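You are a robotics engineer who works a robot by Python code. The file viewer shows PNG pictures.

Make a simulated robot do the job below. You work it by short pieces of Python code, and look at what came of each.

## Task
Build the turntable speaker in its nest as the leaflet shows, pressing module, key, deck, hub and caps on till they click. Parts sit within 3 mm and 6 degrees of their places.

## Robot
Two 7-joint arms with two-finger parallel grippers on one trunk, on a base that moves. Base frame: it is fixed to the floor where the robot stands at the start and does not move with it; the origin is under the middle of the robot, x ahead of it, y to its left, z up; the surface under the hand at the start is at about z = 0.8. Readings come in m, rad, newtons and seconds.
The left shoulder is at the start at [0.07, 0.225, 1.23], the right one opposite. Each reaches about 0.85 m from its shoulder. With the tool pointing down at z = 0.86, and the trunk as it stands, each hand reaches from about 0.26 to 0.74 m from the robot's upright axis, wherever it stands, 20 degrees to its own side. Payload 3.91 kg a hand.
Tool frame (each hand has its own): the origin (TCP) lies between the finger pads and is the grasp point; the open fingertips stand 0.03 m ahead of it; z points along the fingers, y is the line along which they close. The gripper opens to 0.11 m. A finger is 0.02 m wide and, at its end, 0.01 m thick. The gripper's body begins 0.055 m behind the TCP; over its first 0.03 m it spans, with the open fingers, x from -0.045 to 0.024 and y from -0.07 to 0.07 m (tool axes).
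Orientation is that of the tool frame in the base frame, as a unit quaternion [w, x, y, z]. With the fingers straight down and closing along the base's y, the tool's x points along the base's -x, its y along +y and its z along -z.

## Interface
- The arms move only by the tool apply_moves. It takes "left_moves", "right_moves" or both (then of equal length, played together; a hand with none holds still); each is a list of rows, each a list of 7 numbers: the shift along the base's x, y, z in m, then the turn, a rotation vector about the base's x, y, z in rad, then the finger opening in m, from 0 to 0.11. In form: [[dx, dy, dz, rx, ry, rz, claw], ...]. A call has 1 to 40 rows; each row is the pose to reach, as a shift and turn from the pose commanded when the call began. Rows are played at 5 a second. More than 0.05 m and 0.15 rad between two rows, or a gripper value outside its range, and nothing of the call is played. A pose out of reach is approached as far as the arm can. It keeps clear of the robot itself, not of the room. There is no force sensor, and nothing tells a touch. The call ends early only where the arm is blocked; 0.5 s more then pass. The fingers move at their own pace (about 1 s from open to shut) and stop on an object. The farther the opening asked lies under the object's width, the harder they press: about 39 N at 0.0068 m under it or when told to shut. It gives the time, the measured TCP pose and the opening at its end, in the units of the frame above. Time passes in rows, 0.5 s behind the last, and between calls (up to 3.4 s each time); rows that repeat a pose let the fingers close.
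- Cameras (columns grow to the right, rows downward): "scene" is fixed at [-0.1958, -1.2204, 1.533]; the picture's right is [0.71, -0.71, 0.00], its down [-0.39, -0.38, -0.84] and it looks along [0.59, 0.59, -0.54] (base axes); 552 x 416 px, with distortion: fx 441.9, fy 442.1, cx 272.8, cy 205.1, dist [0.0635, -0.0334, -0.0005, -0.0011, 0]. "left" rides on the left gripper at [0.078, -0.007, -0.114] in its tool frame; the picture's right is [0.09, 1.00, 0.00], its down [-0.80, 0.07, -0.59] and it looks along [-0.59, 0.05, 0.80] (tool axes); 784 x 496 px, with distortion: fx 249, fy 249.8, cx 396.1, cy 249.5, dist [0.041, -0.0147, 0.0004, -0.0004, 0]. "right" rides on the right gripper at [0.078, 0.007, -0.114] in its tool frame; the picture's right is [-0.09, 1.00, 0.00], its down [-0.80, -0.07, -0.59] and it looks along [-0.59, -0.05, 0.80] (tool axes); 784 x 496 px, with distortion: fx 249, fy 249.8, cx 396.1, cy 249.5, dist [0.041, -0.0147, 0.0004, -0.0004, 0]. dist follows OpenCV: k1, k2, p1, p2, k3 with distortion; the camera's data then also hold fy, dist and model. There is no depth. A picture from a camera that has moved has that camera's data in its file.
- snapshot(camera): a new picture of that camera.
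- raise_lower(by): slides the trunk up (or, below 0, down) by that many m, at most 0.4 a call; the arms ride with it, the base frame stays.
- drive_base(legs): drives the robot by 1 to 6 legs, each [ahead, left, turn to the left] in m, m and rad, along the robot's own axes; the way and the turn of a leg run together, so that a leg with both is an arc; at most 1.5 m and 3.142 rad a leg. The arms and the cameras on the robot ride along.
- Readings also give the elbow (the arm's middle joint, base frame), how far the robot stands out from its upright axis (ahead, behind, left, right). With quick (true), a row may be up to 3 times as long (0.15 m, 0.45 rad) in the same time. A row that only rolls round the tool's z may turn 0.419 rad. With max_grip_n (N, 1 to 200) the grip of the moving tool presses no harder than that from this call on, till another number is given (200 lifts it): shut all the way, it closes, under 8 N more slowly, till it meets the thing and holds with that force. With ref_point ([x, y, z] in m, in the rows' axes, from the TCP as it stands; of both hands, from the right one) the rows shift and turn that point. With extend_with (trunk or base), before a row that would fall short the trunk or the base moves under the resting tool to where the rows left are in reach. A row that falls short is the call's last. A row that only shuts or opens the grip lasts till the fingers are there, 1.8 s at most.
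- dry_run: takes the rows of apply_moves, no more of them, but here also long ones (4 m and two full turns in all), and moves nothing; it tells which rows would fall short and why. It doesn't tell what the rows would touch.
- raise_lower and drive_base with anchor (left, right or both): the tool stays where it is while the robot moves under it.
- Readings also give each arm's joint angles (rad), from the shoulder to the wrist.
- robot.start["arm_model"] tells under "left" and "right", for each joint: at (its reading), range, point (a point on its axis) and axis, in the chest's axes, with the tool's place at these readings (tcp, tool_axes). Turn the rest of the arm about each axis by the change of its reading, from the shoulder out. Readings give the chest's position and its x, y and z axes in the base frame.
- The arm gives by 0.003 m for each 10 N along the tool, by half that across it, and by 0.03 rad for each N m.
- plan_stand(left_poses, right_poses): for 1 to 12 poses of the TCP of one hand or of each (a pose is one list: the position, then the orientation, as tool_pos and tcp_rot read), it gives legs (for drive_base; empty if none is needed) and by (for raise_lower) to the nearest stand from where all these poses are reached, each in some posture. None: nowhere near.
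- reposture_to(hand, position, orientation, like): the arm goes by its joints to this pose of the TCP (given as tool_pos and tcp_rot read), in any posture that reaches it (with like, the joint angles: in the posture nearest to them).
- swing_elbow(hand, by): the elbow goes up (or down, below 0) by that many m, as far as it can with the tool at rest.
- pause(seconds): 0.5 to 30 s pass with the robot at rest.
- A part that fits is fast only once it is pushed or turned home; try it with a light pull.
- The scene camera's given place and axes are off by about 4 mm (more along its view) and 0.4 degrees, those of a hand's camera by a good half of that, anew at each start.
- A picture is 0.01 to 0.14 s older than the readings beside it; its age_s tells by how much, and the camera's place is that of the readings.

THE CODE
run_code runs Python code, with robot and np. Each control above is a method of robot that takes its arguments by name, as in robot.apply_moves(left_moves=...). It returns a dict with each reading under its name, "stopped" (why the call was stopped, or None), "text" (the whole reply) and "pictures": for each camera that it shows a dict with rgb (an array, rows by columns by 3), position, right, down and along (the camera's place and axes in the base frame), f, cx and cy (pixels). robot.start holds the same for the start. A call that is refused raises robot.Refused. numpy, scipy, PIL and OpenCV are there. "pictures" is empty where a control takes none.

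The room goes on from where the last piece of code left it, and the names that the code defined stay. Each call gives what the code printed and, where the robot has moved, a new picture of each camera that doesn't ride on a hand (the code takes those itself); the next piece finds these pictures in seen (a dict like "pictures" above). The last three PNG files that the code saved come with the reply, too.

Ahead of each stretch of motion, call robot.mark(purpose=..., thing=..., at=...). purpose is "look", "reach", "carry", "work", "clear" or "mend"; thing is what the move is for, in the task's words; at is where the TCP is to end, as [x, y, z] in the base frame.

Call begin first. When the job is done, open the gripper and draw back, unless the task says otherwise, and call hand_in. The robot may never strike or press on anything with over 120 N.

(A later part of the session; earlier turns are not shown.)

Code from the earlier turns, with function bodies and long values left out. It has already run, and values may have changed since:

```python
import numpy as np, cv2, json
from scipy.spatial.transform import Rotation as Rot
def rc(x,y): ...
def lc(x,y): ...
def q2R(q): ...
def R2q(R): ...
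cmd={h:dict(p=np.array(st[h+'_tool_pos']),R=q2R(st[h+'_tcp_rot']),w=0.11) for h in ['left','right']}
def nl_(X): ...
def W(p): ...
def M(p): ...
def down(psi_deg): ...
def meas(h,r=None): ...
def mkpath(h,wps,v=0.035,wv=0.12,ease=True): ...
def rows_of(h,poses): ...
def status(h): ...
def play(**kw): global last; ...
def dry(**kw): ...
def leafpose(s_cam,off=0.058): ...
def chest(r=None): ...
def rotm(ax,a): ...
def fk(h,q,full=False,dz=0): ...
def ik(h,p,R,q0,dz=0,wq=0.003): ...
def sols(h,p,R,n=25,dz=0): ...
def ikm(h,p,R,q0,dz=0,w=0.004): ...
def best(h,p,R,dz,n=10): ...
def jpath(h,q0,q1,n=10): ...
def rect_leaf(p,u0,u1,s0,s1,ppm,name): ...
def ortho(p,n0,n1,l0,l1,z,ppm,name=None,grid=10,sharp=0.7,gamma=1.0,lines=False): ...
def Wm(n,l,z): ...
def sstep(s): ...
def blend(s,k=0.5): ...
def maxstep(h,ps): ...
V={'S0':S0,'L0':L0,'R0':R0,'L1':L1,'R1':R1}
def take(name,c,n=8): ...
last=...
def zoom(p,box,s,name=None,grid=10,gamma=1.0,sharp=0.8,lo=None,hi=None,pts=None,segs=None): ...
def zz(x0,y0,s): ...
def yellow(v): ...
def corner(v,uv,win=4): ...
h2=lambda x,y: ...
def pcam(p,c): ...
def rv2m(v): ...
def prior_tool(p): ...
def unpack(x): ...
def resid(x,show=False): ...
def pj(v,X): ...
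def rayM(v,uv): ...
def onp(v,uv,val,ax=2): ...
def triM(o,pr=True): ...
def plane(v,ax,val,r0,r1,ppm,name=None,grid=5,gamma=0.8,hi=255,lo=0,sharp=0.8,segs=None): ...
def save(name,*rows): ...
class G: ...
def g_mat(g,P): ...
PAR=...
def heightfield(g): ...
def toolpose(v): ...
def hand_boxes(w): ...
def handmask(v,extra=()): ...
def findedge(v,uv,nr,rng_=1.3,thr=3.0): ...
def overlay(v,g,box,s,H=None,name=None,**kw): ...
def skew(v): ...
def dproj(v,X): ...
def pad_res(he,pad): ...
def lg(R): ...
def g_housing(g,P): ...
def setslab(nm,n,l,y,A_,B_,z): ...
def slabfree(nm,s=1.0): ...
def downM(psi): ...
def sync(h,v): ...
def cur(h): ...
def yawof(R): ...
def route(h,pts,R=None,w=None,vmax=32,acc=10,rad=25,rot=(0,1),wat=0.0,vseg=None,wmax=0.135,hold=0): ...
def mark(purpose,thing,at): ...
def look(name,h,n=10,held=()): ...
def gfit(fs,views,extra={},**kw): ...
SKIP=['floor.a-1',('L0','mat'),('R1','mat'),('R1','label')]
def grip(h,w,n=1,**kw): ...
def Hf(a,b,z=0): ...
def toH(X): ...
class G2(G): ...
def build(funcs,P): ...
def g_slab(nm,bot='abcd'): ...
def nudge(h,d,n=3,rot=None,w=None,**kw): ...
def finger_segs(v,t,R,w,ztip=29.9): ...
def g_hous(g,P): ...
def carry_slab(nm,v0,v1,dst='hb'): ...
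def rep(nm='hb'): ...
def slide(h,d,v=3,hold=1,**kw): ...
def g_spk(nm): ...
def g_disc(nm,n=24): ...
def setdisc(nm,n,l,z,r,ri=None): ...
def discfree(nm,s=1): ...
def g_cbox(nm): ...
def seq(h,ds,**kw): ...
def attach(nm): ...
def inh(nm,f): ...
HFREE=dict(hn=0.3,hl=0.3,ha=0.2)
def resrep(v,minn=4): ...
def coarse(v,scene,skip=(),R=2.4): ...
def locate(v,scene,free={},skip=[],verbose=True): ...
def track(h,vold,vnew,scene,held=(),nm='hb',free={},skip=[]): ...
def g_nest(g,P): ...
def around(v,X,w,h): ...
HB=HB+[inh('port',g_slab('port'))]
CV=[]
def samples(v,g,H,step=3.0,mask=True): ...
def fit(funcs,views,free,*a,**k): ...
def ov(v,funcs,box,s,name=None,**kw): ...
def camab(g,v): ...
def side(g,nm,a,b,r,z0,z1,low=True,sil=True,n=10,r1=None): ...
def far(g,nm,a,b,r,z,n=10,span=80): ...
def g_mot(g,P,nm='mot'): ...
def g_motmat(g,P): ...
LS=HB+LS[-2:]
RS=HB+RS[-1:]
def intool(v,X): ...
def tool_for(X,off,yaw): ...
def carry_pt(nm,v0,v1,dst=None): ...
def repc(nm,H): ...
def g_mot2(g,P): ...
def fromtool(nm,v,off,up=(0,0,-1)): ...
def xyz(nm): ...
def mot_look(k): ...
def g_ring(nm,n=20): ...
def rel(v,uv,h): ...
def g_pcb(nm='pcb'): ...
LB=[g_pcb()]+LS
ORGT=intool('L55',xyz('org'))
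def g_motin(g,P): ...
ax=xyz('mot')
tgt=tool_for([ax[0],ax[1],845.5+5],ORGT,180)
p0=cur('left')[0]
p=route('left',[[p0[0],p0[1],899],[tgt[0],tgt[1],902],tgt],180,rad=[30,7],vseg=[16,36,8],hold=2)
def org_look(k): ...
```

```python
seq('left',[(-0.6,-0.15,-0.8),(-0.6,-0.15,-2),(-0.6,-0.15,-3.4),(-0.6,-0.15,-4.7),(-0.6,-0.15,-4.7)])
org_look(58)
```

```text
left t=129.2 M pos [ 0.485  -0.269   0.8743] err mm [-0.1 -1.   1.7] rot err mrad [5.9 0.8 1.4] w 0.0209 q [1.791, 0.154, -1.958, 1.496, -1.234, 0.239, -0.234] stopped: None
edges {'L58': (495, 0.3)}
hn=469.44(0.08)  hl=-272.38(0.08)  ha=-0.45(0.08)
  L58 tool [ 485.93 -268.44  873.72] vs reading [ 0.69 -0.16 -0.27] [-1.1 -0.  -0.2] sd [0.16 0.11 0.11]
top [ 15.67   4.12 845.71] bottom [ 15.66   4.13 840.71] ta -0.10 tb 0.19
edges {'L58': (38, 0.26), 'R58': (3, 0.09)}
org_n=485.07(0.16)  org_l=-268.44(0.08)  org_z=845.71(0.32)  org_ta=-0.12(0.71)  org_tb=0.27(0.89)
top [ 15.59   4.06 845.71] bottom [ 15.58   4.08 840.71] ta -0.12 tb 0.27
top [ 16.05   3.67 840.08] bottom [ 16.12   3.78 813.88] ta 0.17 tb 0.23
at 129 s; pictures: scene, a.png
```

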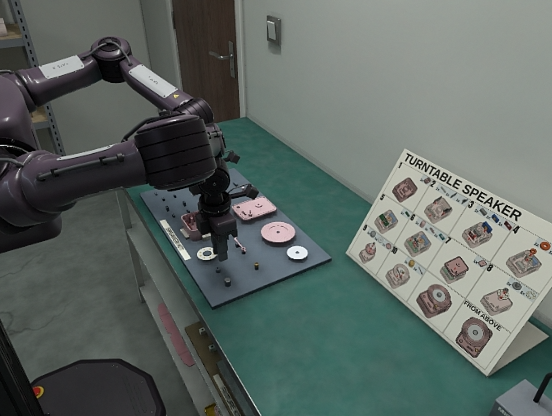

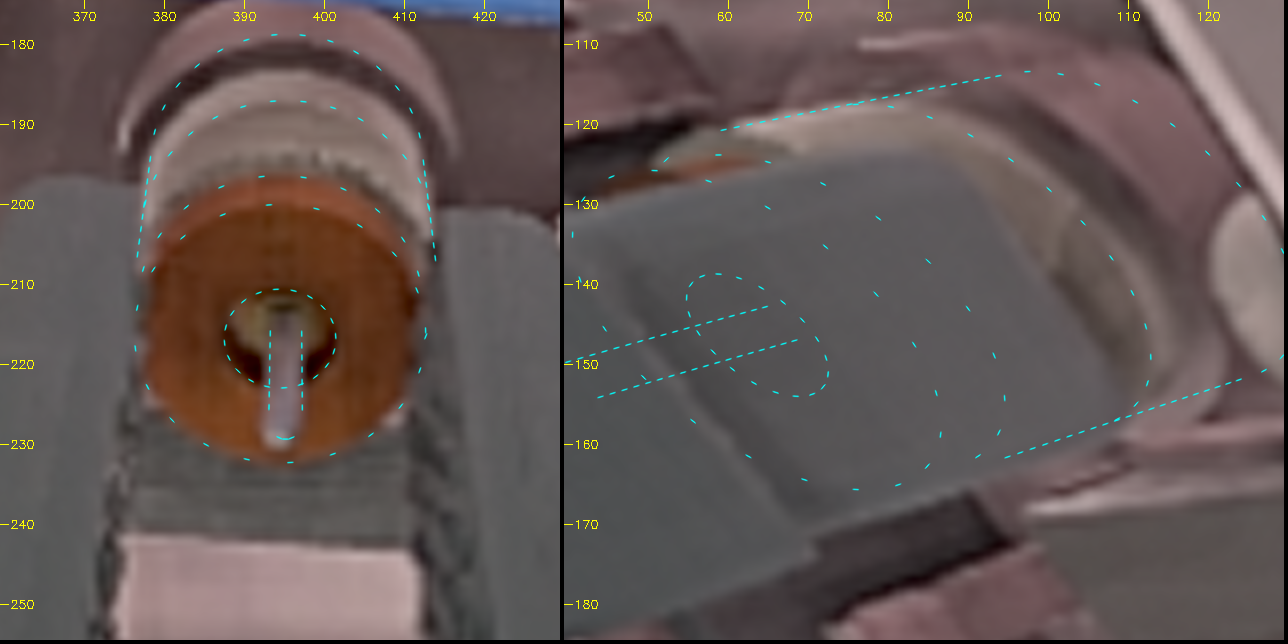

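```python
mark('clear','orange ring',[486,-268.5,897])
grip('left',29)
print(last['text'])
look('L59','left'); locate('L59',HB,HFREE); look('R59','right'); locate('R59',RS,verbose=False)
PAR['org_z']-=0.6
fit([g_ring('org')],['L59','R59'],{'org_n':0.5,'org_l':0.5,'org_z':0.6,'org_ta':1,'org_tb':1},pose_free=[],rngs=(2,1.5,1,0.9),occl=HB,thr=2); repc('org',5)
sc=[g_ring('org'),g_motin]
save('a.png',[ov('L59',sc,(360,175,430,255),8,gamma=0.7),ov('R59',sc,(40,105,130,185),8,gamma=0.7)])
```

```text
left t=129.8 M pos [ 0.4844 -0.2674  0.8722] err mm [-0.7  0.6 -0.4] rot err mrad [5.9 0.8 1.4] w 0.0287 q [1.789, 0.152, -1.96, 1.497, -1.234, 0.237, -0.232] stopped: None
clock: 129.8
left_tool_pos: [0.3993, -0.383, 0.8722]
left_tcp_rot: [-0.003, 0.992, -0.129, 0.0]
left_width: 0.0287
left_joint angles: [1.789, 0.152, -1.96, 1.497, -1.234, 0.237, -0.232]
left_elbow: [0.3447, -0.1112, 1.2219]
right_tool_pos: [0.2993, -0.5536, 0.8917]
right_tcp_rot: [-0.002, 0.991, -0.131, 0.004]
right_width: 0.0192
right_joint angles: [2.051, 0.723, -2.203, 2.019, -1.145, 0.185, -0.337]
right_elbow: [0.1, -0.7349, 1.2687]
left joints allow a turn about the tool's z of: [3.142, -3.316]
trunk travel left (down, up): [-0.665, 0.275]
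robot x, y, heading: [-0.0742, -0.2677, -0.251]
stands out: [0.59, 0.265, 0.322, 0.489]
chest position: [-0.0686, -0.2668, 1.1682]
chest axes: [[0.968, -0.2509, -0.0044], [0.2509, 0.968, 0.0009], [0.0041, -0.002, 1.0]]
edges {'L59': (569, 0.32)}
hn=469.42(0.08)  hl=-272.40(0.08)  ha=-0.40(0.07)
  L59 tool [ 484.92 -268.06  872.68] vs reading [ 0.13 -0.03  0.15] [ 0.5  0.5 -0.6] sd [0.15 0.11 0.11]
edges {'L59': (46, 0.26), 'R59': (6, 0.29)}
org_n=485.44(0.08)  org_l=-268.53(0.06)  org_z=845.13(0.16)  org_ta=-0.49(0.67)  org_tb=0.42(0.83)
top [ 16.     3.98 845.13] bottom [ 15.95   4.02 840.13] ta -0.49 tb 0.42
at 130 s; pictures: scene, a.png
```

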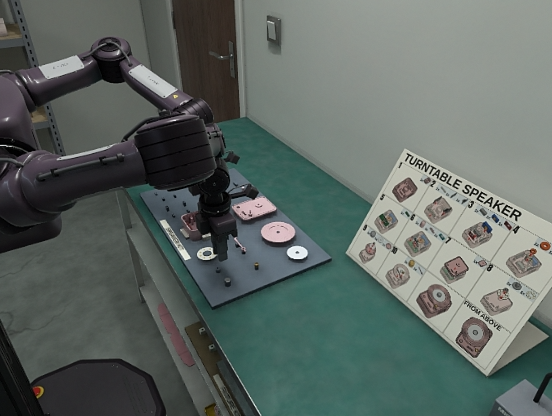

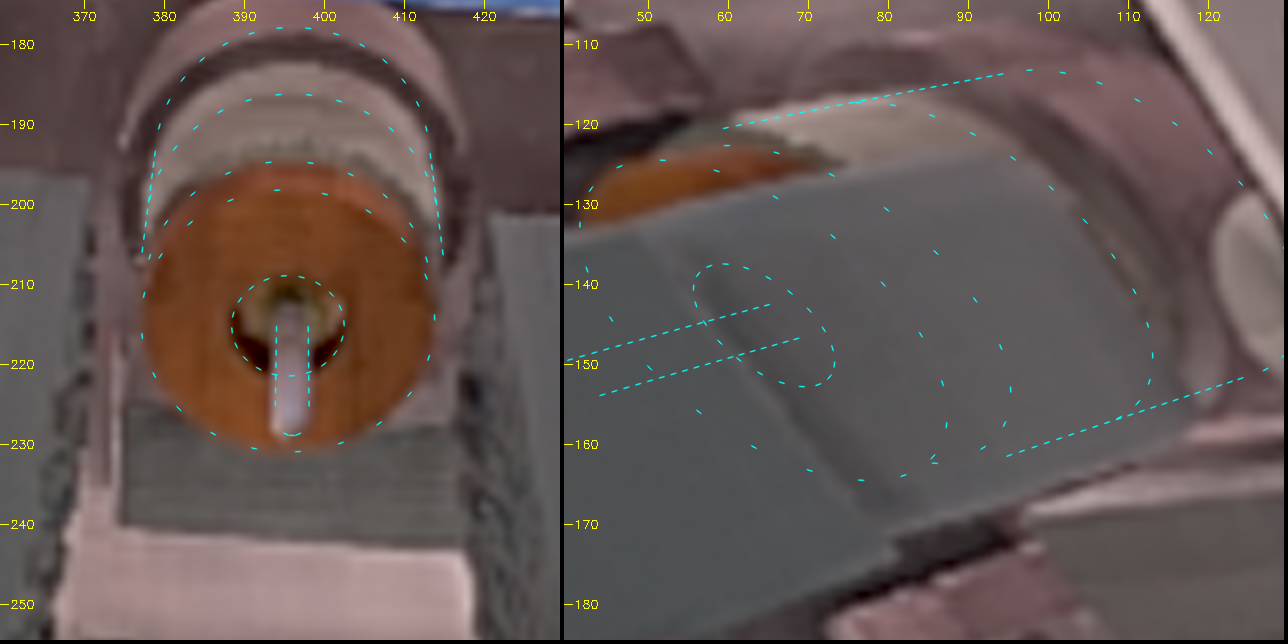

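```python
attach('org'); PAR['org_ta']=PAR['org_tb']=0
HB0=list(HB); HB=HB0+[inh('org',g_ring('org'))]
LS=HB+LS[-2:]; RS=HB+RS[-1:]; LB=[g_pcb()]+LS
print({k:round(v,2) for k,v in PAR.items() if k.startswith(('bar','port'))})
def onb(a,b,h,nm='pcb'):
    g=G2(); z=PAR[nm+'_z']; g.frame(PAR[nm+'_n'],PAR[nm+'_l'],PAR.get(nm+'_y',0),PAR.get(nm+'_ta',0),PAR.get(nm+'_tb',0),z); return np.array(g.T(a,b,z+h))
sync('left','L59'); p0=cur('left')[0]
tgt=onb(11.3,4.0,5+32.2)+[0,0.2,0]; print(tgt)
p=route('left',[[p0[0],p0[1],902],[tgt[0],tgt[1],897],tgt],180,rad=[8,25],vseg=[14,36,10],hold=2)
mark('reach','main board',tgt); play(left=p)
look('L60','left'); CV[:]=['L60']; print(coarse('L60',LB)); fit(LB,['L60'],{},skip=SKIP)
print(intool('L60',onb(8.3,4,0)))
save('a.png',[zoom(V['L60'],(0,0,784,330),1.6,grid=50)],[ov('L60',LB,(320,170,490,265),7,gamma=0.7)])
```

```text
{'bar_n': np.float64(419.33), 'bar_l': np.float64(-272.19), 'bar_y': 89.76, 'bar_A': 53.9, 'bar_B': 4.0, 'bar_z': 825.5, 'port_n': np.float64(424.45), 'port_l': np.float64(-272.23), 'port_y': -90.35, 'port_A': 35.69, 'port_B': 1.95, 'port_z': 835.76, 'bar_H': 12.3, 'port_H': 21.48, 'port_ta': 0, 'port_tb': 2.99}
[ 591.16230867 -119.03236011  857.30646643]
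left t=132.9 M pos [ 0.5915 -0.1186  0.8574] err mm [0.3 0.4 0.1] rot err mrad [ 0.3 -2.   1.4] w 0.0287 q [1.77, 0.314, -2.136, 1.175, -1.164, 0.358, -0.693] stopped: None
[ 1.5 -0.9 -0.3]
edges {'L60': (87, 0.31)}
  L60 tool [ 593.12 -119.57  857.13] vs reading [ 1.39 -0.93 -0.57] [ 1.  -0.4 -0.3] sd [0.2  0.19 0.15]
[-5.06 -0.34 37.  ]
at 133 s; pictures: scene, a.png
```

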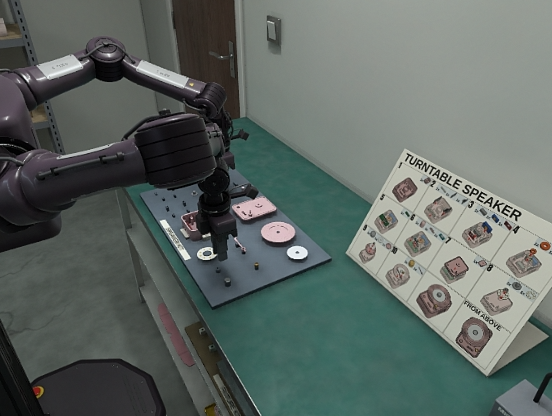

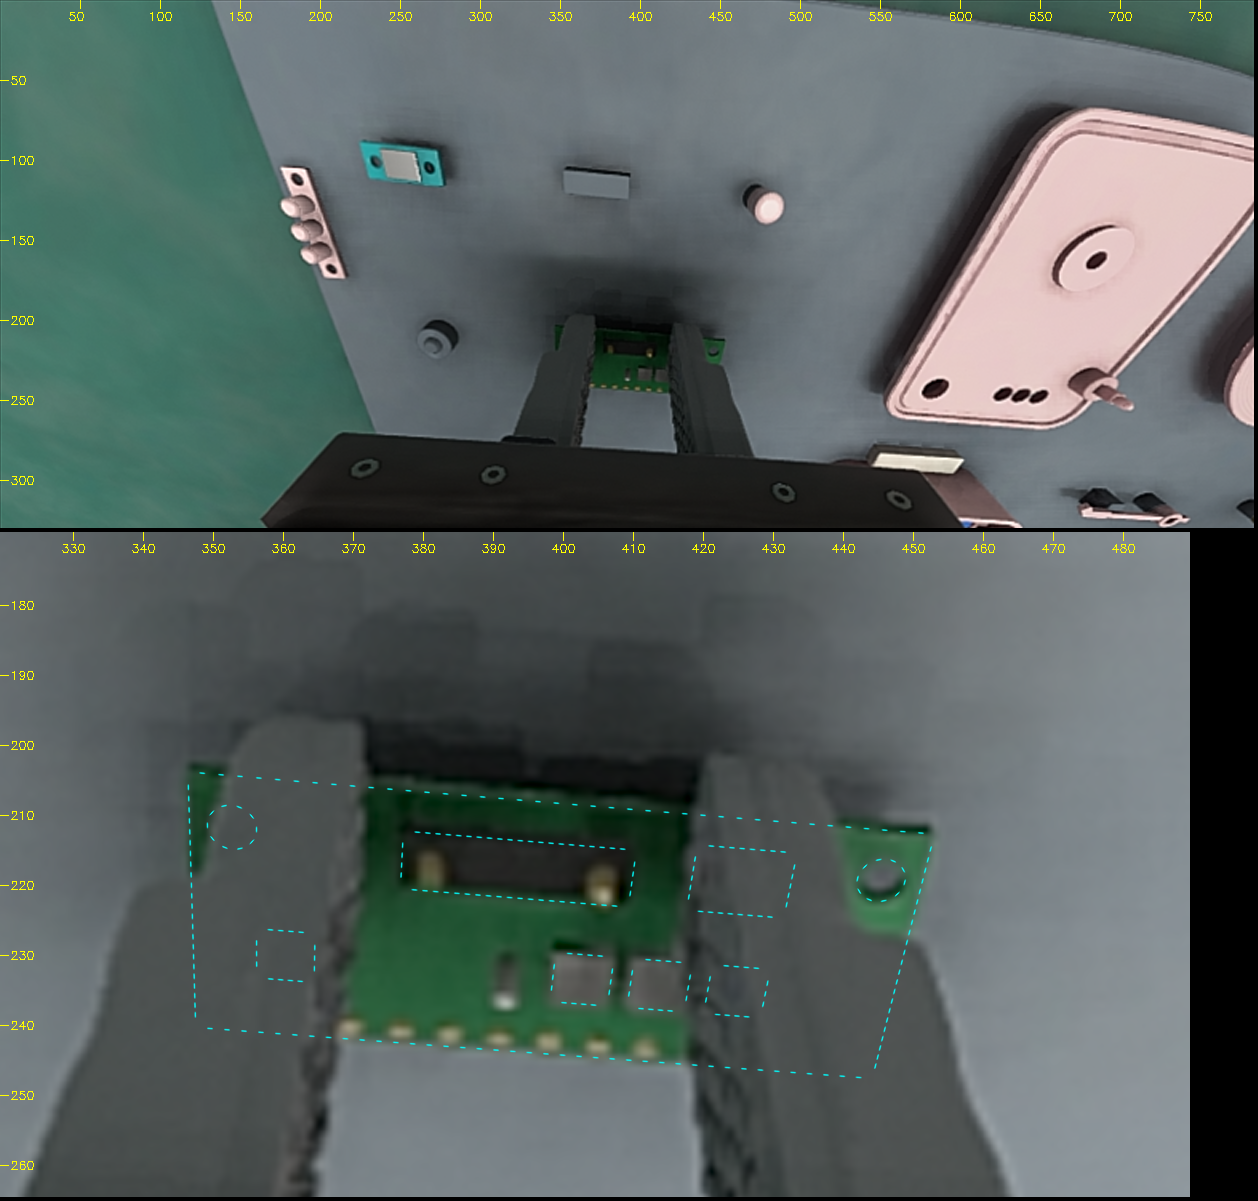

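```python
nudge('left',[-1.5,0.4,-1.8],4)
look('L61','left'); CV[:]=['L61']; print(coarse('L61',LB)); fit(LB,['L61'],{},skip=SKIP)
print(intool('L61',onb(8.3,4,0)))
save('a.png',[zoom(V['L61'],(360,190,430,250),14,gamma=0.6)])
save('b.png',[zoom(V['L33'],(545,55,605,85),16,gamma=0.6)],[zoom(V['L38'],(560,255,600,290),14,gamma=0.6)])
```

```text
left t=133.8 M pos [ 0.5892 -0.1188  0.8554] err mm [-0.5 -0.2 -0.1] rot err mrad [ 0.3 -2.   1.4] w 0.0287 q [1.77, 0.323, -2.135, 1.19, -1.162, 0.349, -0.688] stopped: None
[ 1.50000000e+00 -1.33226763e-15  3.00000000e-01]
edges {'L61': (100, 0.26)}
  L61 tool [ 590.56 -118.5   855.58] vs reading [ 1.6  -0.15  0.31] [ 0.8 -0.3 -0.5] sd [0.19 0.18 0.14]
[-2.48  0.73 35.47]
at 134 s; pictures: scene, a.png, b.png
```

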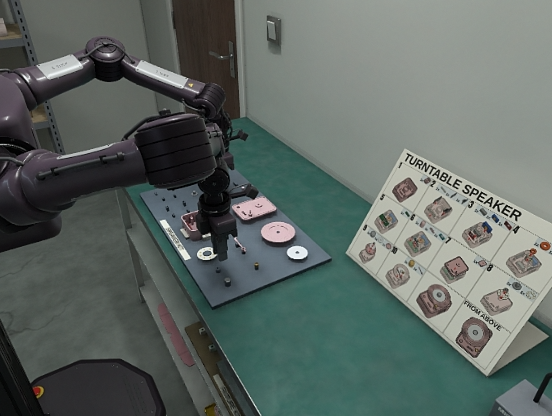

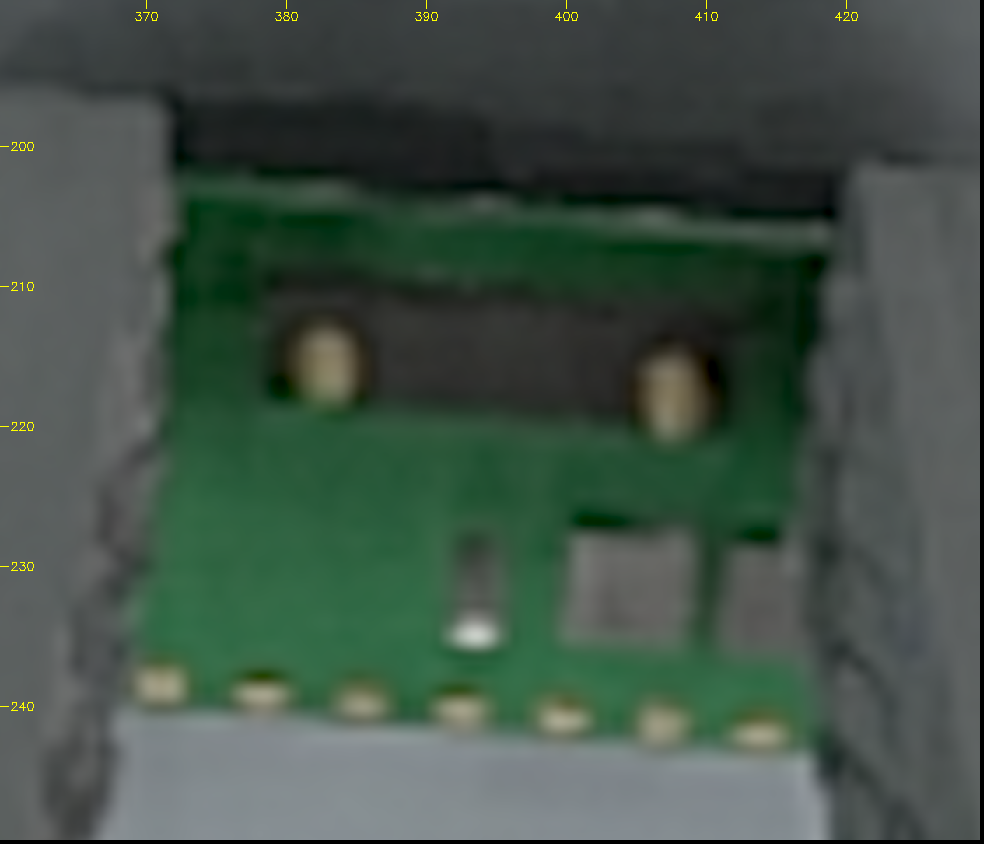

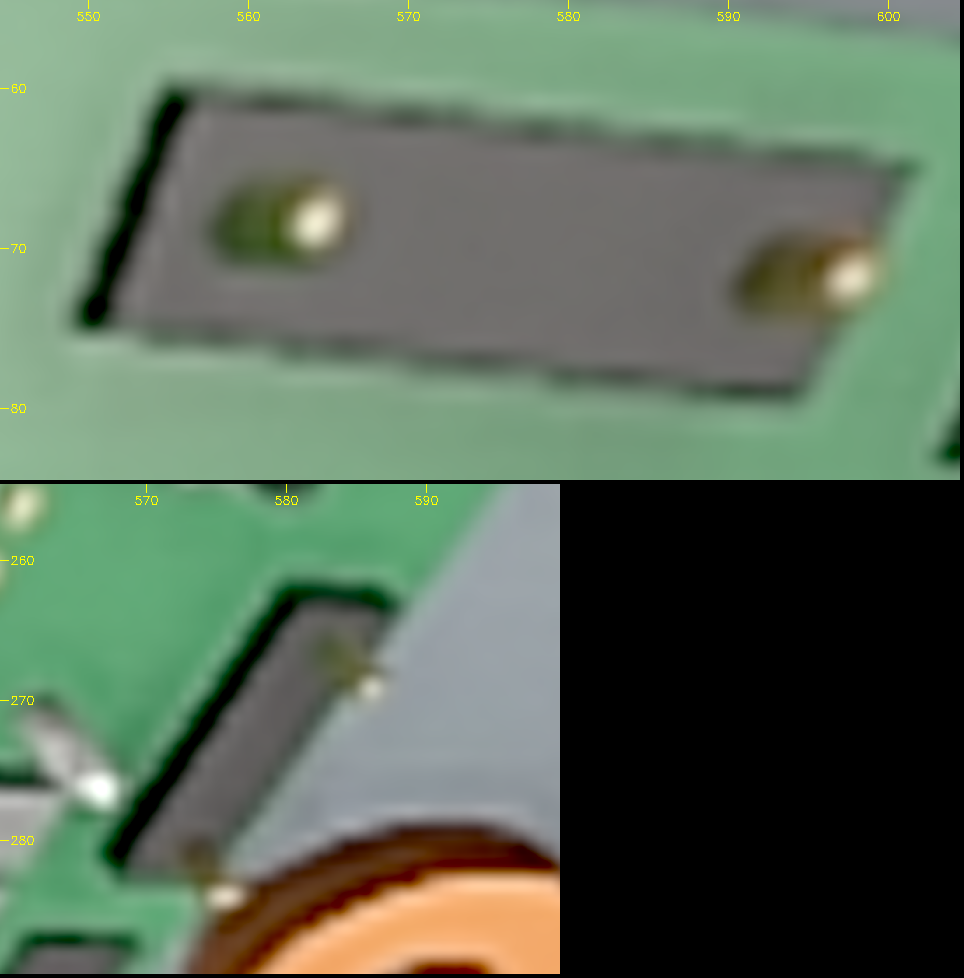

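```python
nudge('left',[0,-0.3,-0.4],1)
grip('left',14,max_grip_n=10)
look('L62','left')
def g_misc(g,P): pass
CV[:]=['L62']; print(coarse('L62',LB)); fit(LB,['L62'],{},skip=SKIP)
print(intool('L62',onb(8.3,4,0)))
save('a.png',[ov('L62',LB,(330,180,470,260),8,gamma=0.7)])
```

```text
left t=134.2 M pos [ 0.5898 -0.1185  0.8569] err mm [0.1 0.4 1.8] rot err mrad [ 0.3 -2.   1.4] w 0.0287 q [1.77, 0.321, -2.133, 1.19, -1.162, 0.351, -0.686] stopped: None
left t=135.8 M pos [ 0.5903 -0.1191  0.855 ] err mm [ 0.6 -0.2 -0.1] rot err mrad [-0.3  2.   1.4] w 0.0173 q [1.766, 0.314, -2.136, 1.175, -1.166, 0.358, -0.693] stopped: None
[-1.33226763e-15 -1.33226763e-15 -1.33226763e-15]
edges {'L62': (89, 0.22)}
  L62 tool [ 590.73 -119.16  855.11] vs reading [-0.2  -0.05 -0.03] [ 1.5 -0.5  1.2] sd [0.19 0.17 0.14]
[-2.51  0.1  35.  ]
at 136 s; pictures: scene, a.png
```

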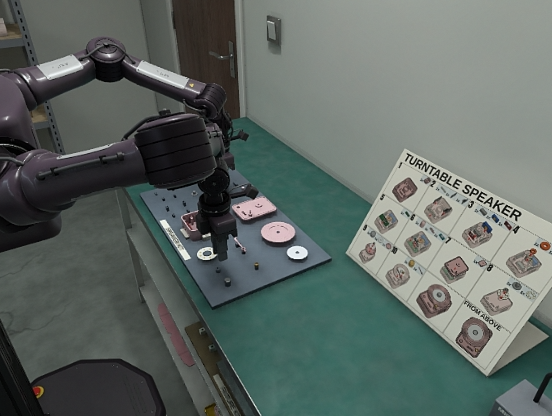

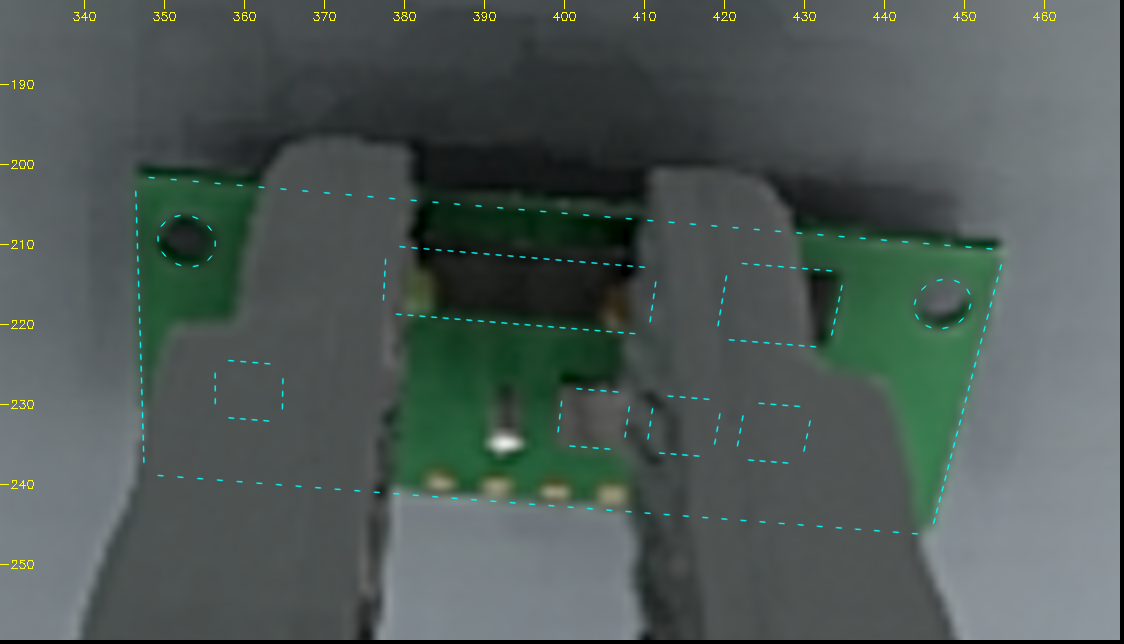

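```python
def slab_intool(nm,v):
    t,R=toolpose(v); y=np.radians(PAR.get(nm+'_y',0)); ta,tb=np.radians([PAR.get(nm+'_ta',0),PAR.get(nm+'_tb',0)])
    return (R.T@(xyz(nm)-t), R.T@np.array([np.cos(y),np.sin(y),ta]), R.T@np.array([-np.sin(y),np.cos(y),tb]))
def slab_fromtool(nm,v,T):
    t,R=toolpose(v); c=t+R@T[0]; ax=R@T[1]; bx=R@T[2]
    PAR.update({nm+'_n':c[0],nm+'_l':c[1],nm+'_z':c[2],nm+'_y':np.degrees(np.arctan2(ax[1],ax[0])),nm+'_ta':np.degrees(ax[2]),nm+'_tb':np.degrees(bx[2])})
def free6(nm,s=0.6,sy=0.7,st=1.0): return {nm+'_n':s,nm+'_l':s,nm+'_z':s,nm+'_y':sy,nm+'_ta':st,nm+'_tb':st}
PCBT=slab_intool('pcb','L62'); print(np.round(PCBT,4))
PCB0={k:PAR[k] for k in PAR if k.startswith('pcb_')}
BC=np.array(Hf(PAR['pa']-PAR['pb_ha'],0,837.55))
mark('carry','main board',tool_for(BC,PCBT[0],180))
p0=cur('left')[0]
play(left=route('left',[p0+[0,0,22]],vmax=8,acc=4))
look('L63','left'); slab_fromtool('pcb','L63',PCBT)
fit([g_pcb()],['L63'],free6('pcb'),pose_free=[],rngs=(2,1.3,1),occl=False); print(np.round(slab_intool('pcb','L63'),4))
save('a.png',[ov('L63',[g_pcb()],(330,170,470,260),8,gamma=0.7)])
```

```text
[[-1.08337e+01  4.05580e+00  3.50105e+01]
 [ 1.00000e+00  5.70000e-03 -1.50000e-03]
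 [ 5.70000e-03 -1.00000e+00  1.30000e-03]]
left t=137.1 M pos [ 0.5903 -0.119   0.8781] err mm [ 0.6 -0.1  1. ] rot err mrad [-0.3  2.   1.4] w 0.0173 q [1.822, 0.321, -2.147, 1.208, -1.182, 0.391, -0.679] stopped: None
edges {'L63': (65, 0.3)}
pcb_n=579.87(0.19)  pcb_l=-122.87(0.10)  pcb_z=842.39(0.31)  pcb_y=-0.14(0.39)  pcb_ta=-0.42(0.54)  pcb_tb=-0.26(0.72)
[[-1.07295e+01  3.96580e+00  3.51585e+01]
 [ 1.00000e+00  3.50000e-03  5.90000e-03]
 [ 3.60000e-03 -1.00000e+00  4.60000e-03]]
at 137 s; pictures: scene, a.png
```

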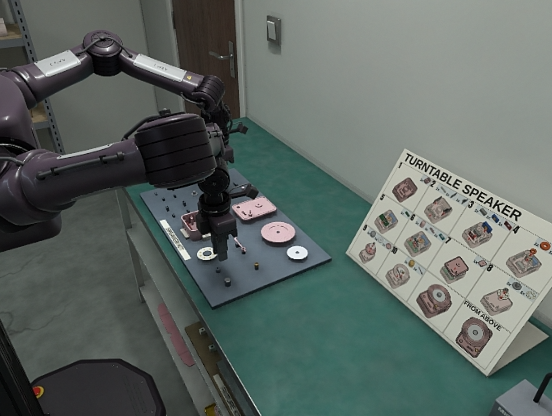

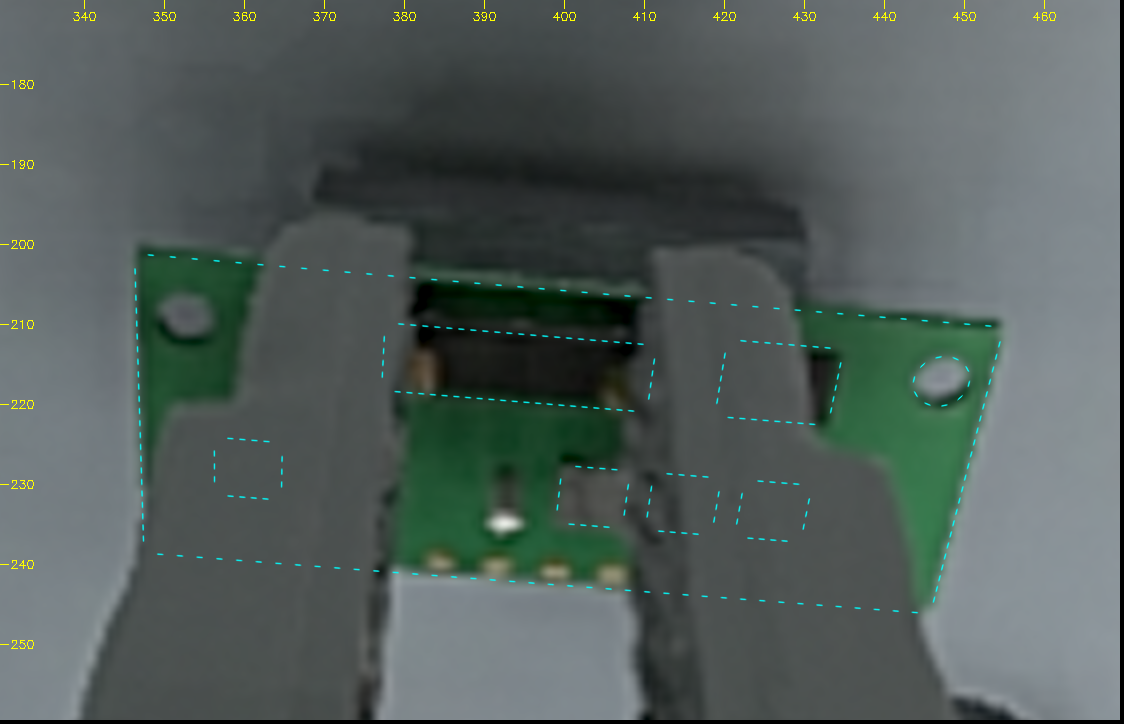

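```python
Rt=rv2m(np.array([0,0,np.radians(PAR['ha'])-0.0045]))@downM(180)   # board's axis along the housing's
print(Rt@PCBT[1], np.radians(PAR['ha']))
tgt=tool_for(BC+[0,0,849.3-837.55],PCBT[0],Rt); print(tgt)
p0=cur('left')[0]
p=route('left',[[p0[0]-20,p0[1]-12,898],[470,-205,900],[tgt[0],tgt[1],898],tgt],Rt,rad=[15,50,9],vseg=[20,32,26,7],acc=8,hold=2)
print(len(p)); play(left=p)
def pcb_look(k,show=True):
    L,R='L%d'%k,'R%d'%k
    look(L,'left',held=[(-26,4,-32,40,25,38)]); locate(L,HB,HFREE); V[L]['held']=()
    look(R,'right'); locate(R,RS,verbose=False)
    slab_fromtool('pcb',L,PCBT); PAR['pcb_H']=1.6; rep('pcb')
    fit([g_pcb()],[L,R],free6('pcb',0.5,0.5,0.7),pose_free=[],rngs=(2,1.5,1,0.9),occl=HB+[g_pcb()],thr=2.5)
    rep('pcb'); print('holes',np.round(toH(onb(PAR['pb_ha'],PAR['pb_hb'],-1.6)),2),np.round(toH(onb(PAR['pb_ha'],-PAR['pb_hb'],-1.6)),2),'pegs',round(PAR['pa'],2),round(PAR['pb'],2))
    sc=[g_pcb()]
    save('a.png',[ov(L,sc,(325,165,475,265),7,gamma=0.7)],[ov(R,sc,around(R,xyz('pcb'),150,110),7,gamma=0.7)])
pcb_look(64)
```

```text
[ 0.99984916 -0.01730179  0.0015186 ] -0.007064046419762326
[ 444.88709992 -268.21600731  884.3105269 ]
14
left t=140.0 M pos [ 0.4448 -0.2684  0.884 ] err mm [-0.1 -0.1 -0.3] rot err mrad [-4.5  3.5 -5.4] w 0.0173 q [1.824, 0.206, -1.93, 1.677, -1.236, 0.213, -0.129] stopped: None
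edges {'L64': (1156, 0.31)}
hn=469.43(0.05)  hl=-272.41(0.06)  ha=-0.36(0.05)
  L64 tool [ 446.51 -268.53  884.24] vs reading [ 0.47 -0.33 -0.14] [-0.4  1.1  0.3] sd [0.14 0.09 0.07]
top [-3.397e+01 -3.600e-01  8.493e+02] bottom [-3.398e+01 -3.700e-01  8.477e+02] yaw rel -0.87 ta -0.16 tb -0.33
edges {'L64': (62, 0.25), 'R64': (71, 0.33)}
pcb_n=435.65(0.12)  pcb_l=-272.39(0.08)  pcb_z=849.23(0.20)  pcb_y=-1.73(0.23)  pcb_ta=0.02(0.37)  pcb_tb=-0.17(0.38)
top [-3.3780e+01 -1.9000e-01  8.4923e+02] bottom [-3.3780e+01 -2.0000e-01  8.4763e+02] yaw rel -1.37 ta 0.02 tb -0.17
holes [-24.18  30.52 847.54] [-25.65 -31.33 847.72] pegs -26.54 31.02
at 140 s; pictures: scene, a.png
```

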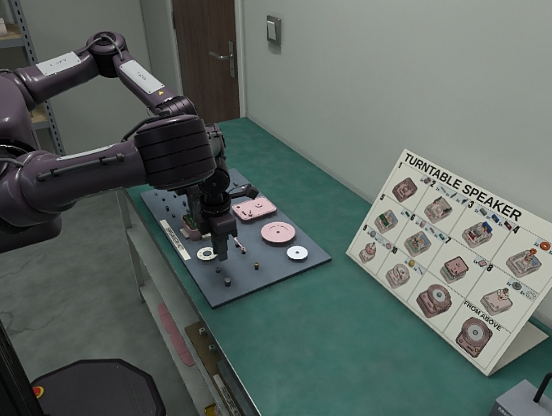

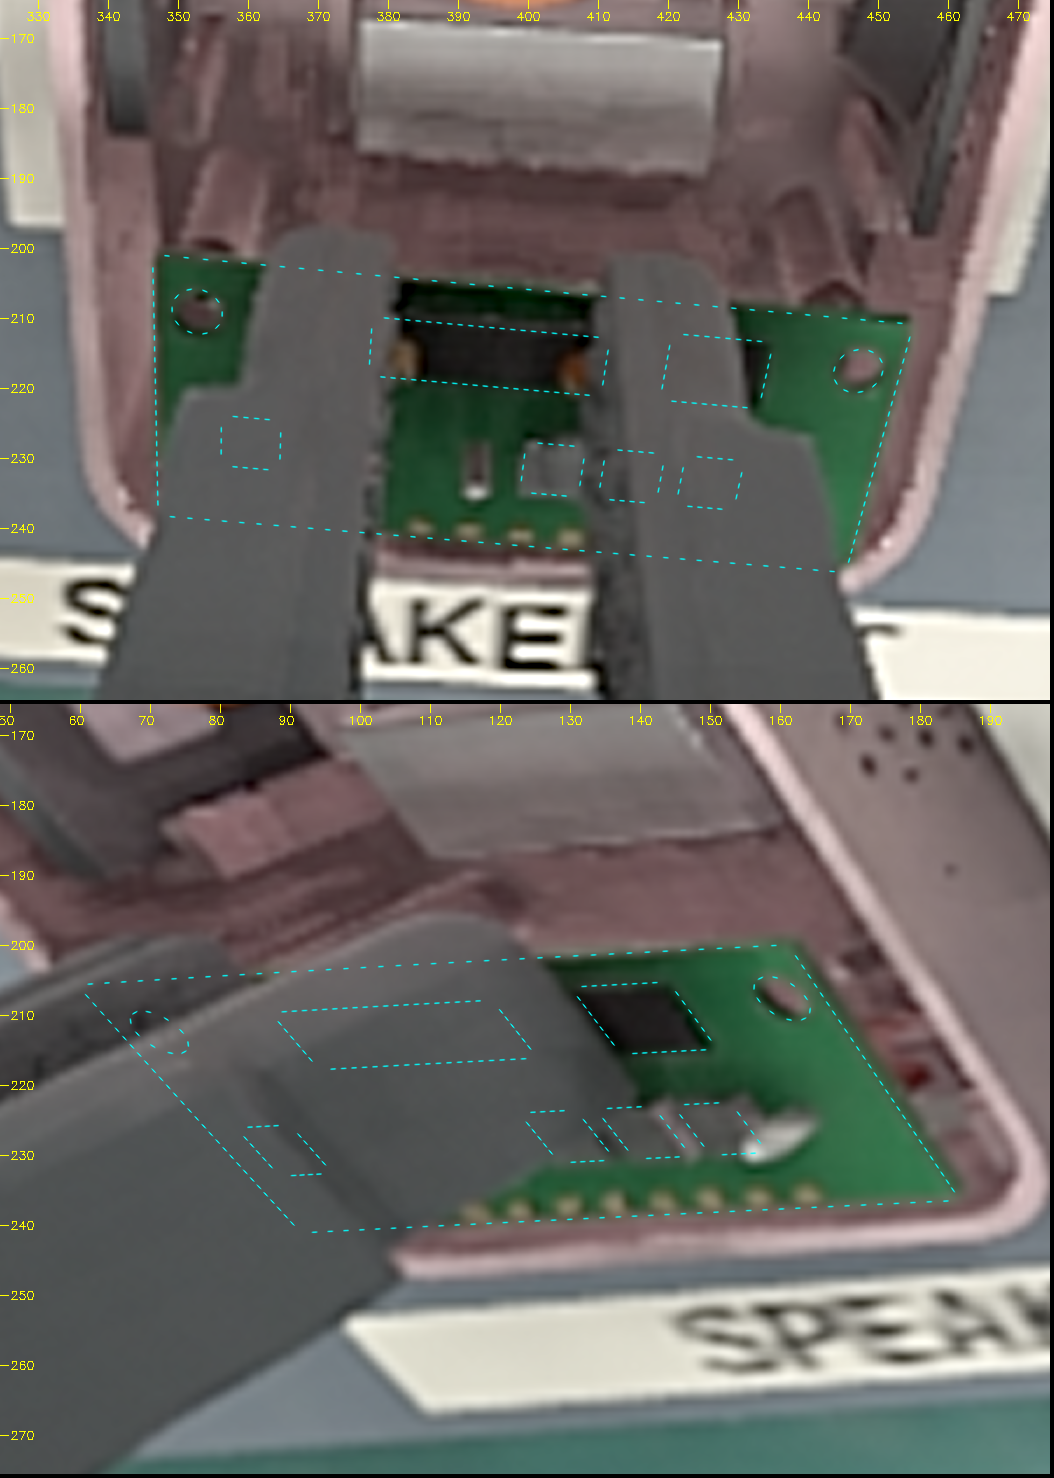

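```python
PCBT=slab_intool('pcb','L64'); print(np.round(PCBT,4))
def glide(h,d,rot=None,n=3,hold=1,fz=None,**kw):
    p,R,w=cmd[h]['p'],cmd[h]['R'],cmd[h]['w']; d=np.array(d,float); rot=np.zeros(3) if rot is None else np.array(rot,float); out=[]
    for i in range(1,n+1):
        f=min(1,i/max(1,n-1)); dd=np.r_[d[:2]*f,d[2]*i/n]
        out.append((p+W(dd/1000),Rot.from_rotvec(W(rot*f/1000))*R,w))
    return play(**{h:out+[out[-1]]*hold},**kw)
glide('left',[-1.3,0.4,-4.3],[0,0,22],n=3,hold=2)
pcb_look(65)
```

```text
[[-1.06458e+01  3.88240e+00  3.50793e+01]
 [ 9.99900e-01  1.45000e-02 -4.80000e-03]
 [ 1.45000e-02 -9.99900e-01 -1.40000e-03]]
left t=141.1 M pos [ 0.444  -0.2672  0.8793] err mm [ 0.5  0.6 -0.7] rot err mrad [-5.7 -2.8 -1.1] w 0.0173 q [1.813, 0.211, -1.93, 1.684, -1.23, 0.195, -0.099] stopped: None
edges {'L65': (1170, 0.34)}
hn=469.45(0.05)  hl=-272.47(0.05)  ha=-0.37(0.04)
  L65 tool [ 445.25 -268.    879.65] vs reading [ 0.78 -0.59  0.14] [ 0.3  2.5 -0.1] sd [0.14 0.09 0.07]
top [-3.4800e+01  1.0000e-02  8.4459e+02] bottom [-34.8   -0.   842.99] yaw rel 0.17 ta 0.27 tb -0.30
edges {'L65': (62, 0.3), 'R65': (73, 0.25)}
pcb_n=434.81(0.12)  pcb_l=-272.20(0.08)  pcb_z=844.66(0.20)  pcb_y=-0.49(0.24)  pcb_ta=0.43(0.37)  pcb_tb=-0.21(0.38)
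top [-3.4640e+01  4.0000e-02  8.4466e+02] bottom [-3.4630e+01  4.0000e-02  8.4306e+02] yaw rel -0.13 ta 0.43 tb -0.21
holes [-25.7   30.95 843.01] [-25.83 -30.92 843.24] pegs -26.54 31.02
at 141 s; pictures: scene, a.png
```

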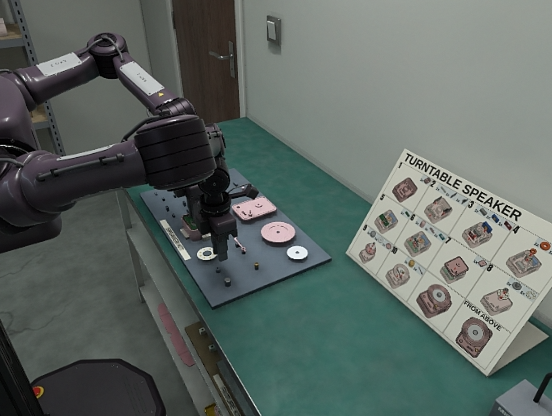

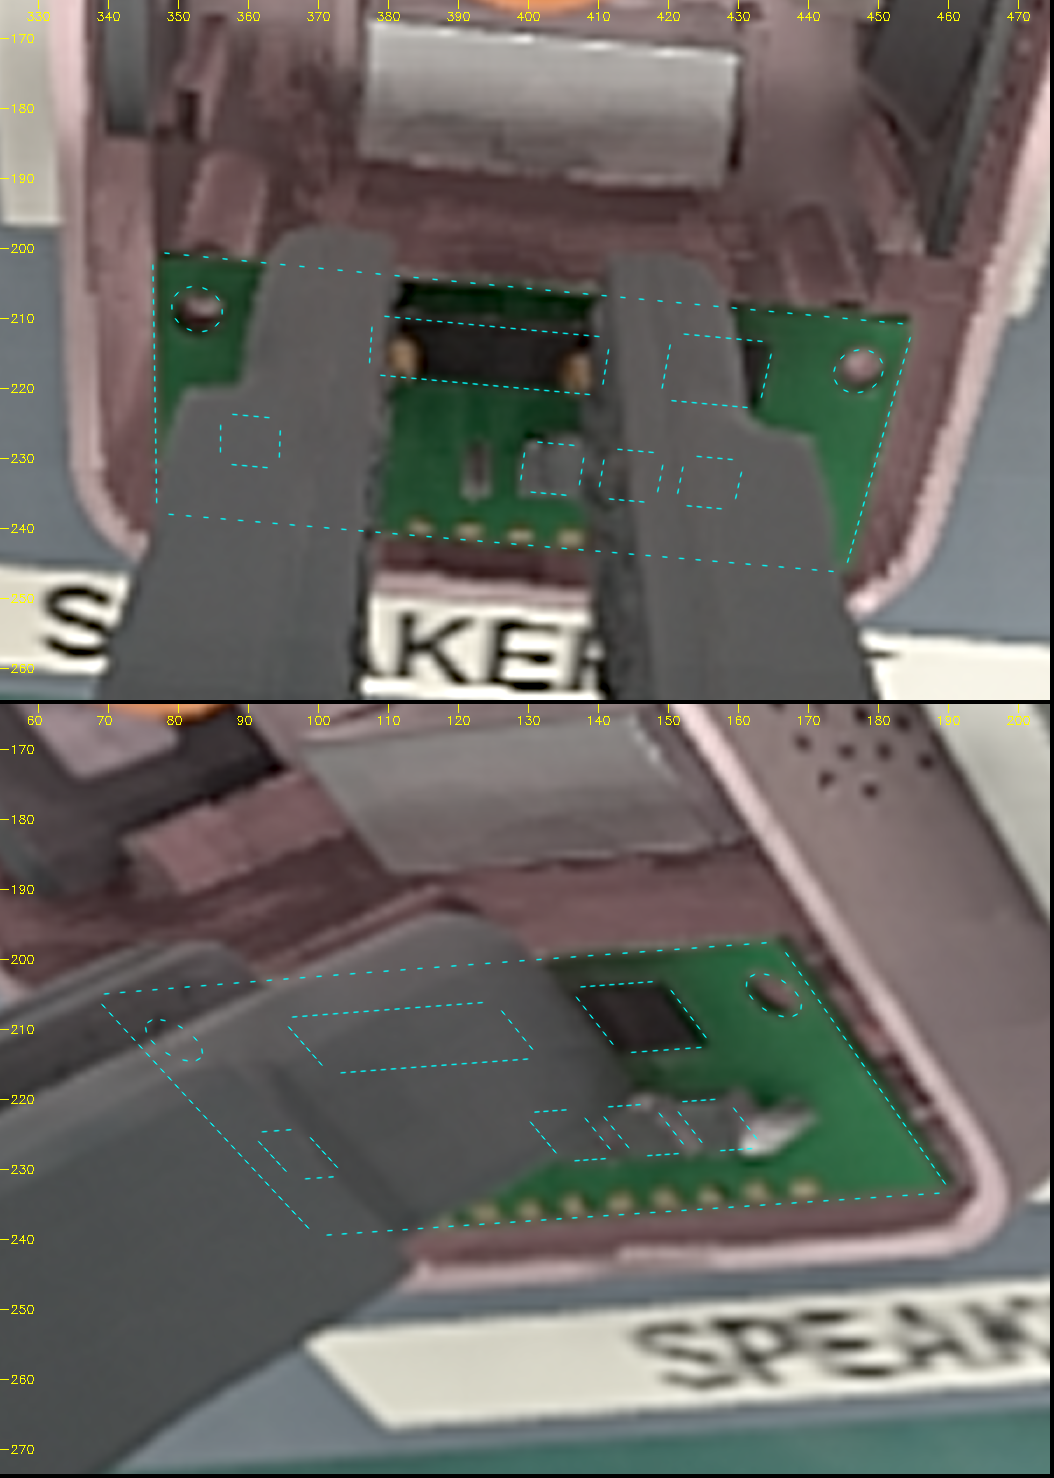

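```python
PCBT=slab_intool('pcb','L65')
seq('left',[(-0.65,0,-0.6),(-0.65,0,-1.6),(-0.65,0,-3),(-0.65,0,-4)])
pcb_look(66)
```

```text
left t=142.2 M pos [ 0.4443 -0.2674  0.8747] err mm [ 1.4  0.4 -1.3] rot err mrad [-7.7 -3.1 -1.1] w 0.0173 q [1.805, 0.209, -1.936, 1.686, -1.225, 0.183, -0.098] stopped: None
edges {'L66': (1177, 0.36)}
hn=469.35(0.05)  hl=-272.40(0.05)  ha=-0.29(0.04)
  L66 tool [ 444.28 -267.89  875.03] vs reading [-0.13 -0.01  0.37] [ 1.8  1.4 -0.1] sd [0.13 0.09 0.07]
top [-3.5450e+01  1.5000e-01  8.4002e+02] bottom [-3.5440e+01  1.4000e-01  8.3842e+02] yaw rel -0.23 ta 0.53 tb -0.18
edges {'L66': (59, 0.56), 'R66': (75, 0.44)}
pcb_n=433.99(0.12)  pcb_l=-271.96(0.08)  pcb_z=840.21(0.19)  pcb_y=-0.39(0.22)  pcb_ta=0.80(0.39)  pcb_tb=0.45(0.37)
top [-3.5360e+01  2.6000e-01  8.4021e+02] bottom [-3.5330e+01  2.7000e-01  8.3861e+02] yaw rel -0.10 ta 0.80 tb 0.45
holes [-26.41  31.19 838.97] [-26.52 -30.68 838.49] pegs -26.54 31.02
at 142 s; pictures: scene, a.png
```

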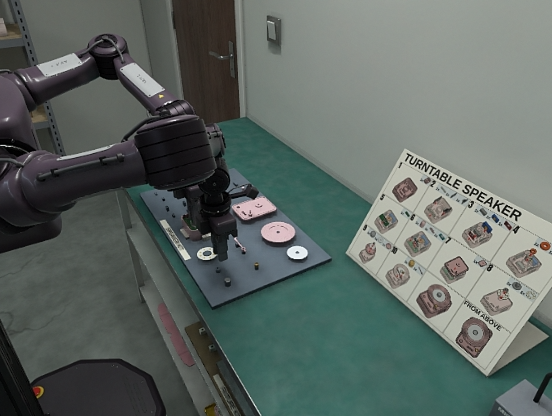

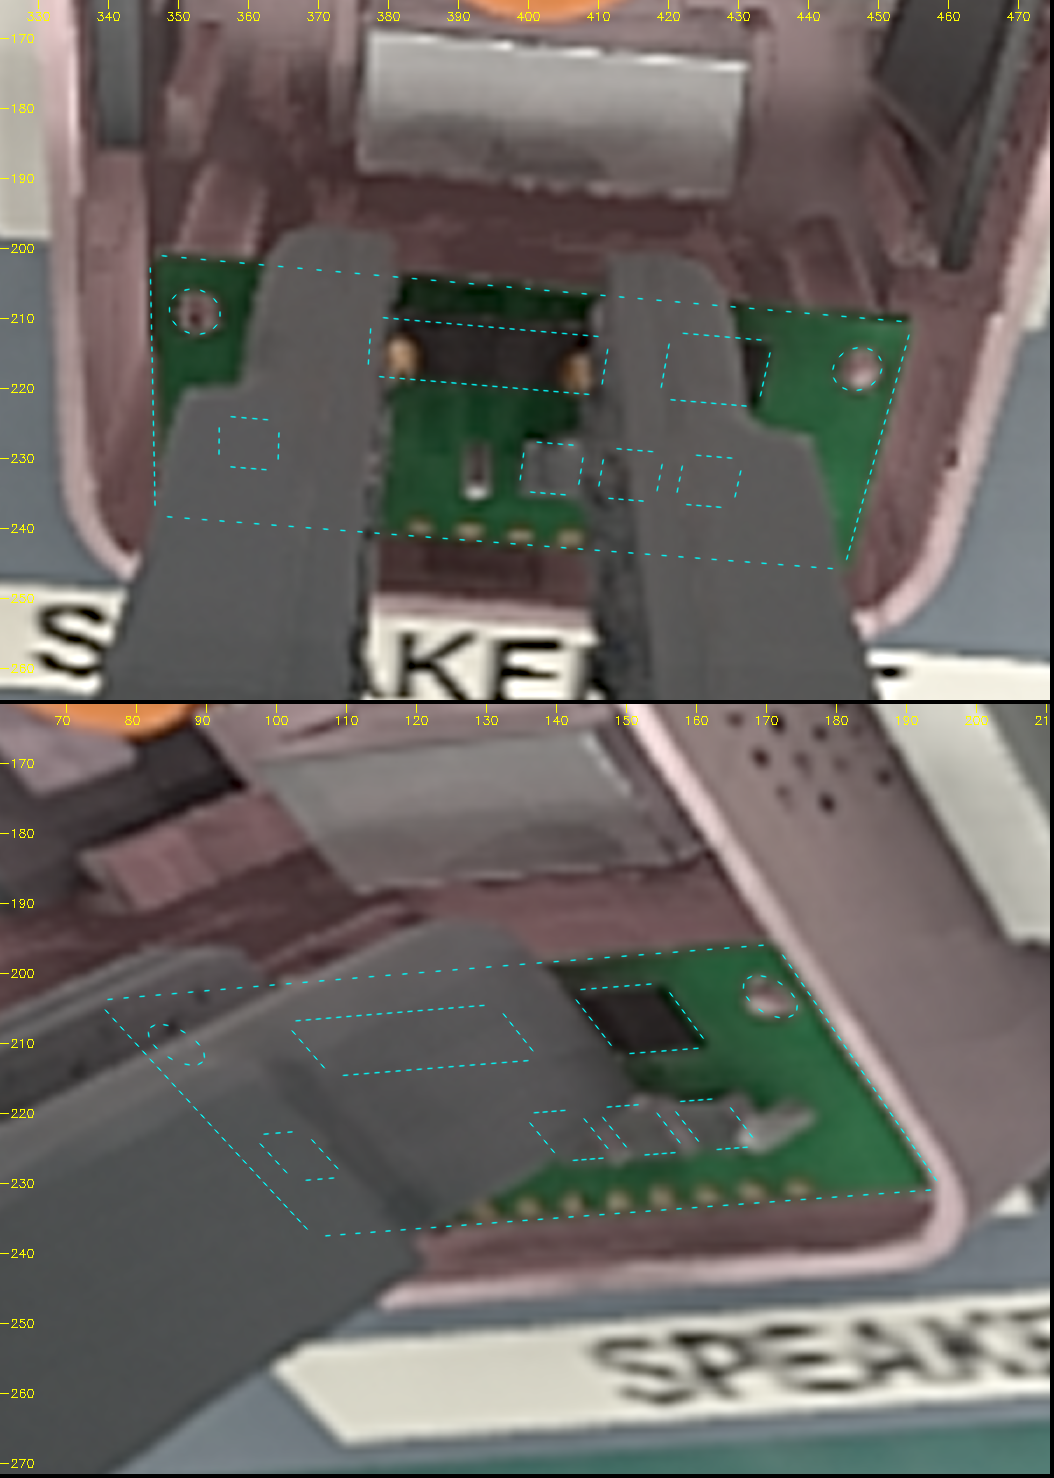

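```python
PCBT=slab_intool('pcb','L66')
seq('left',[(0,-0.1,-1.2),(0,-0.1,-2.4),(0,-0.1,-2.7),(0,-0.1,-2.7)])
pcb_look(67)
```

```text
left t=143.1 M pos [ 0.4432 -0.2687  0.873 ] err mm [ 0.2 -0.8 -0.3] rot err mrad [-5.7 -2.8 -1.1] w 0.0173 q [1.801, 0.206, -1.937, 1.681, -1.222, 0.183, -0.099] stopped: None
edges {'L67': (1178, 0.36)}
hn=469.33(0.05)  hl=-272.42(0.05)  ha=-0.27(0.04)
  L67 tool [ 444.43 -268.46  873.18] vs reading [1.1  0.04 0.7 ] [0.5 1.7 0.6] sd [0.13 0.08 0.07]
top [-3.5230e+01 -2.8000e-01  8.3837e+02] bottom [-3.5210e+01 -2.7000e-01  8.3677e+02] yaw rel -0.10 ta 0.72 tb 0.44
edges {'L67': (60, 0.31), 'R67': (45, 0.43)}
pcb_n=434.17(0.12)  pcb_l=-272.70(0.08)  pcb_z=838.46(0.21)  pcb_y=-0.58(0.26)  pcb_ta=1.03(0.41)  pcb_tb=0.48(0.47)
top [-3.5160e+01 -4.5000e-01  8.3846e+02] bottom [-3.5130e+01 -4.3000e-01  8.3686e+02] yaw rel -0.31 ta 1.03 tb 0.48
holes [-26.1   30.45 837.28] [-26.43 -31.42 836.76] pegs -26.54 31.02
at 143 s; pictures: scene, a.png
```

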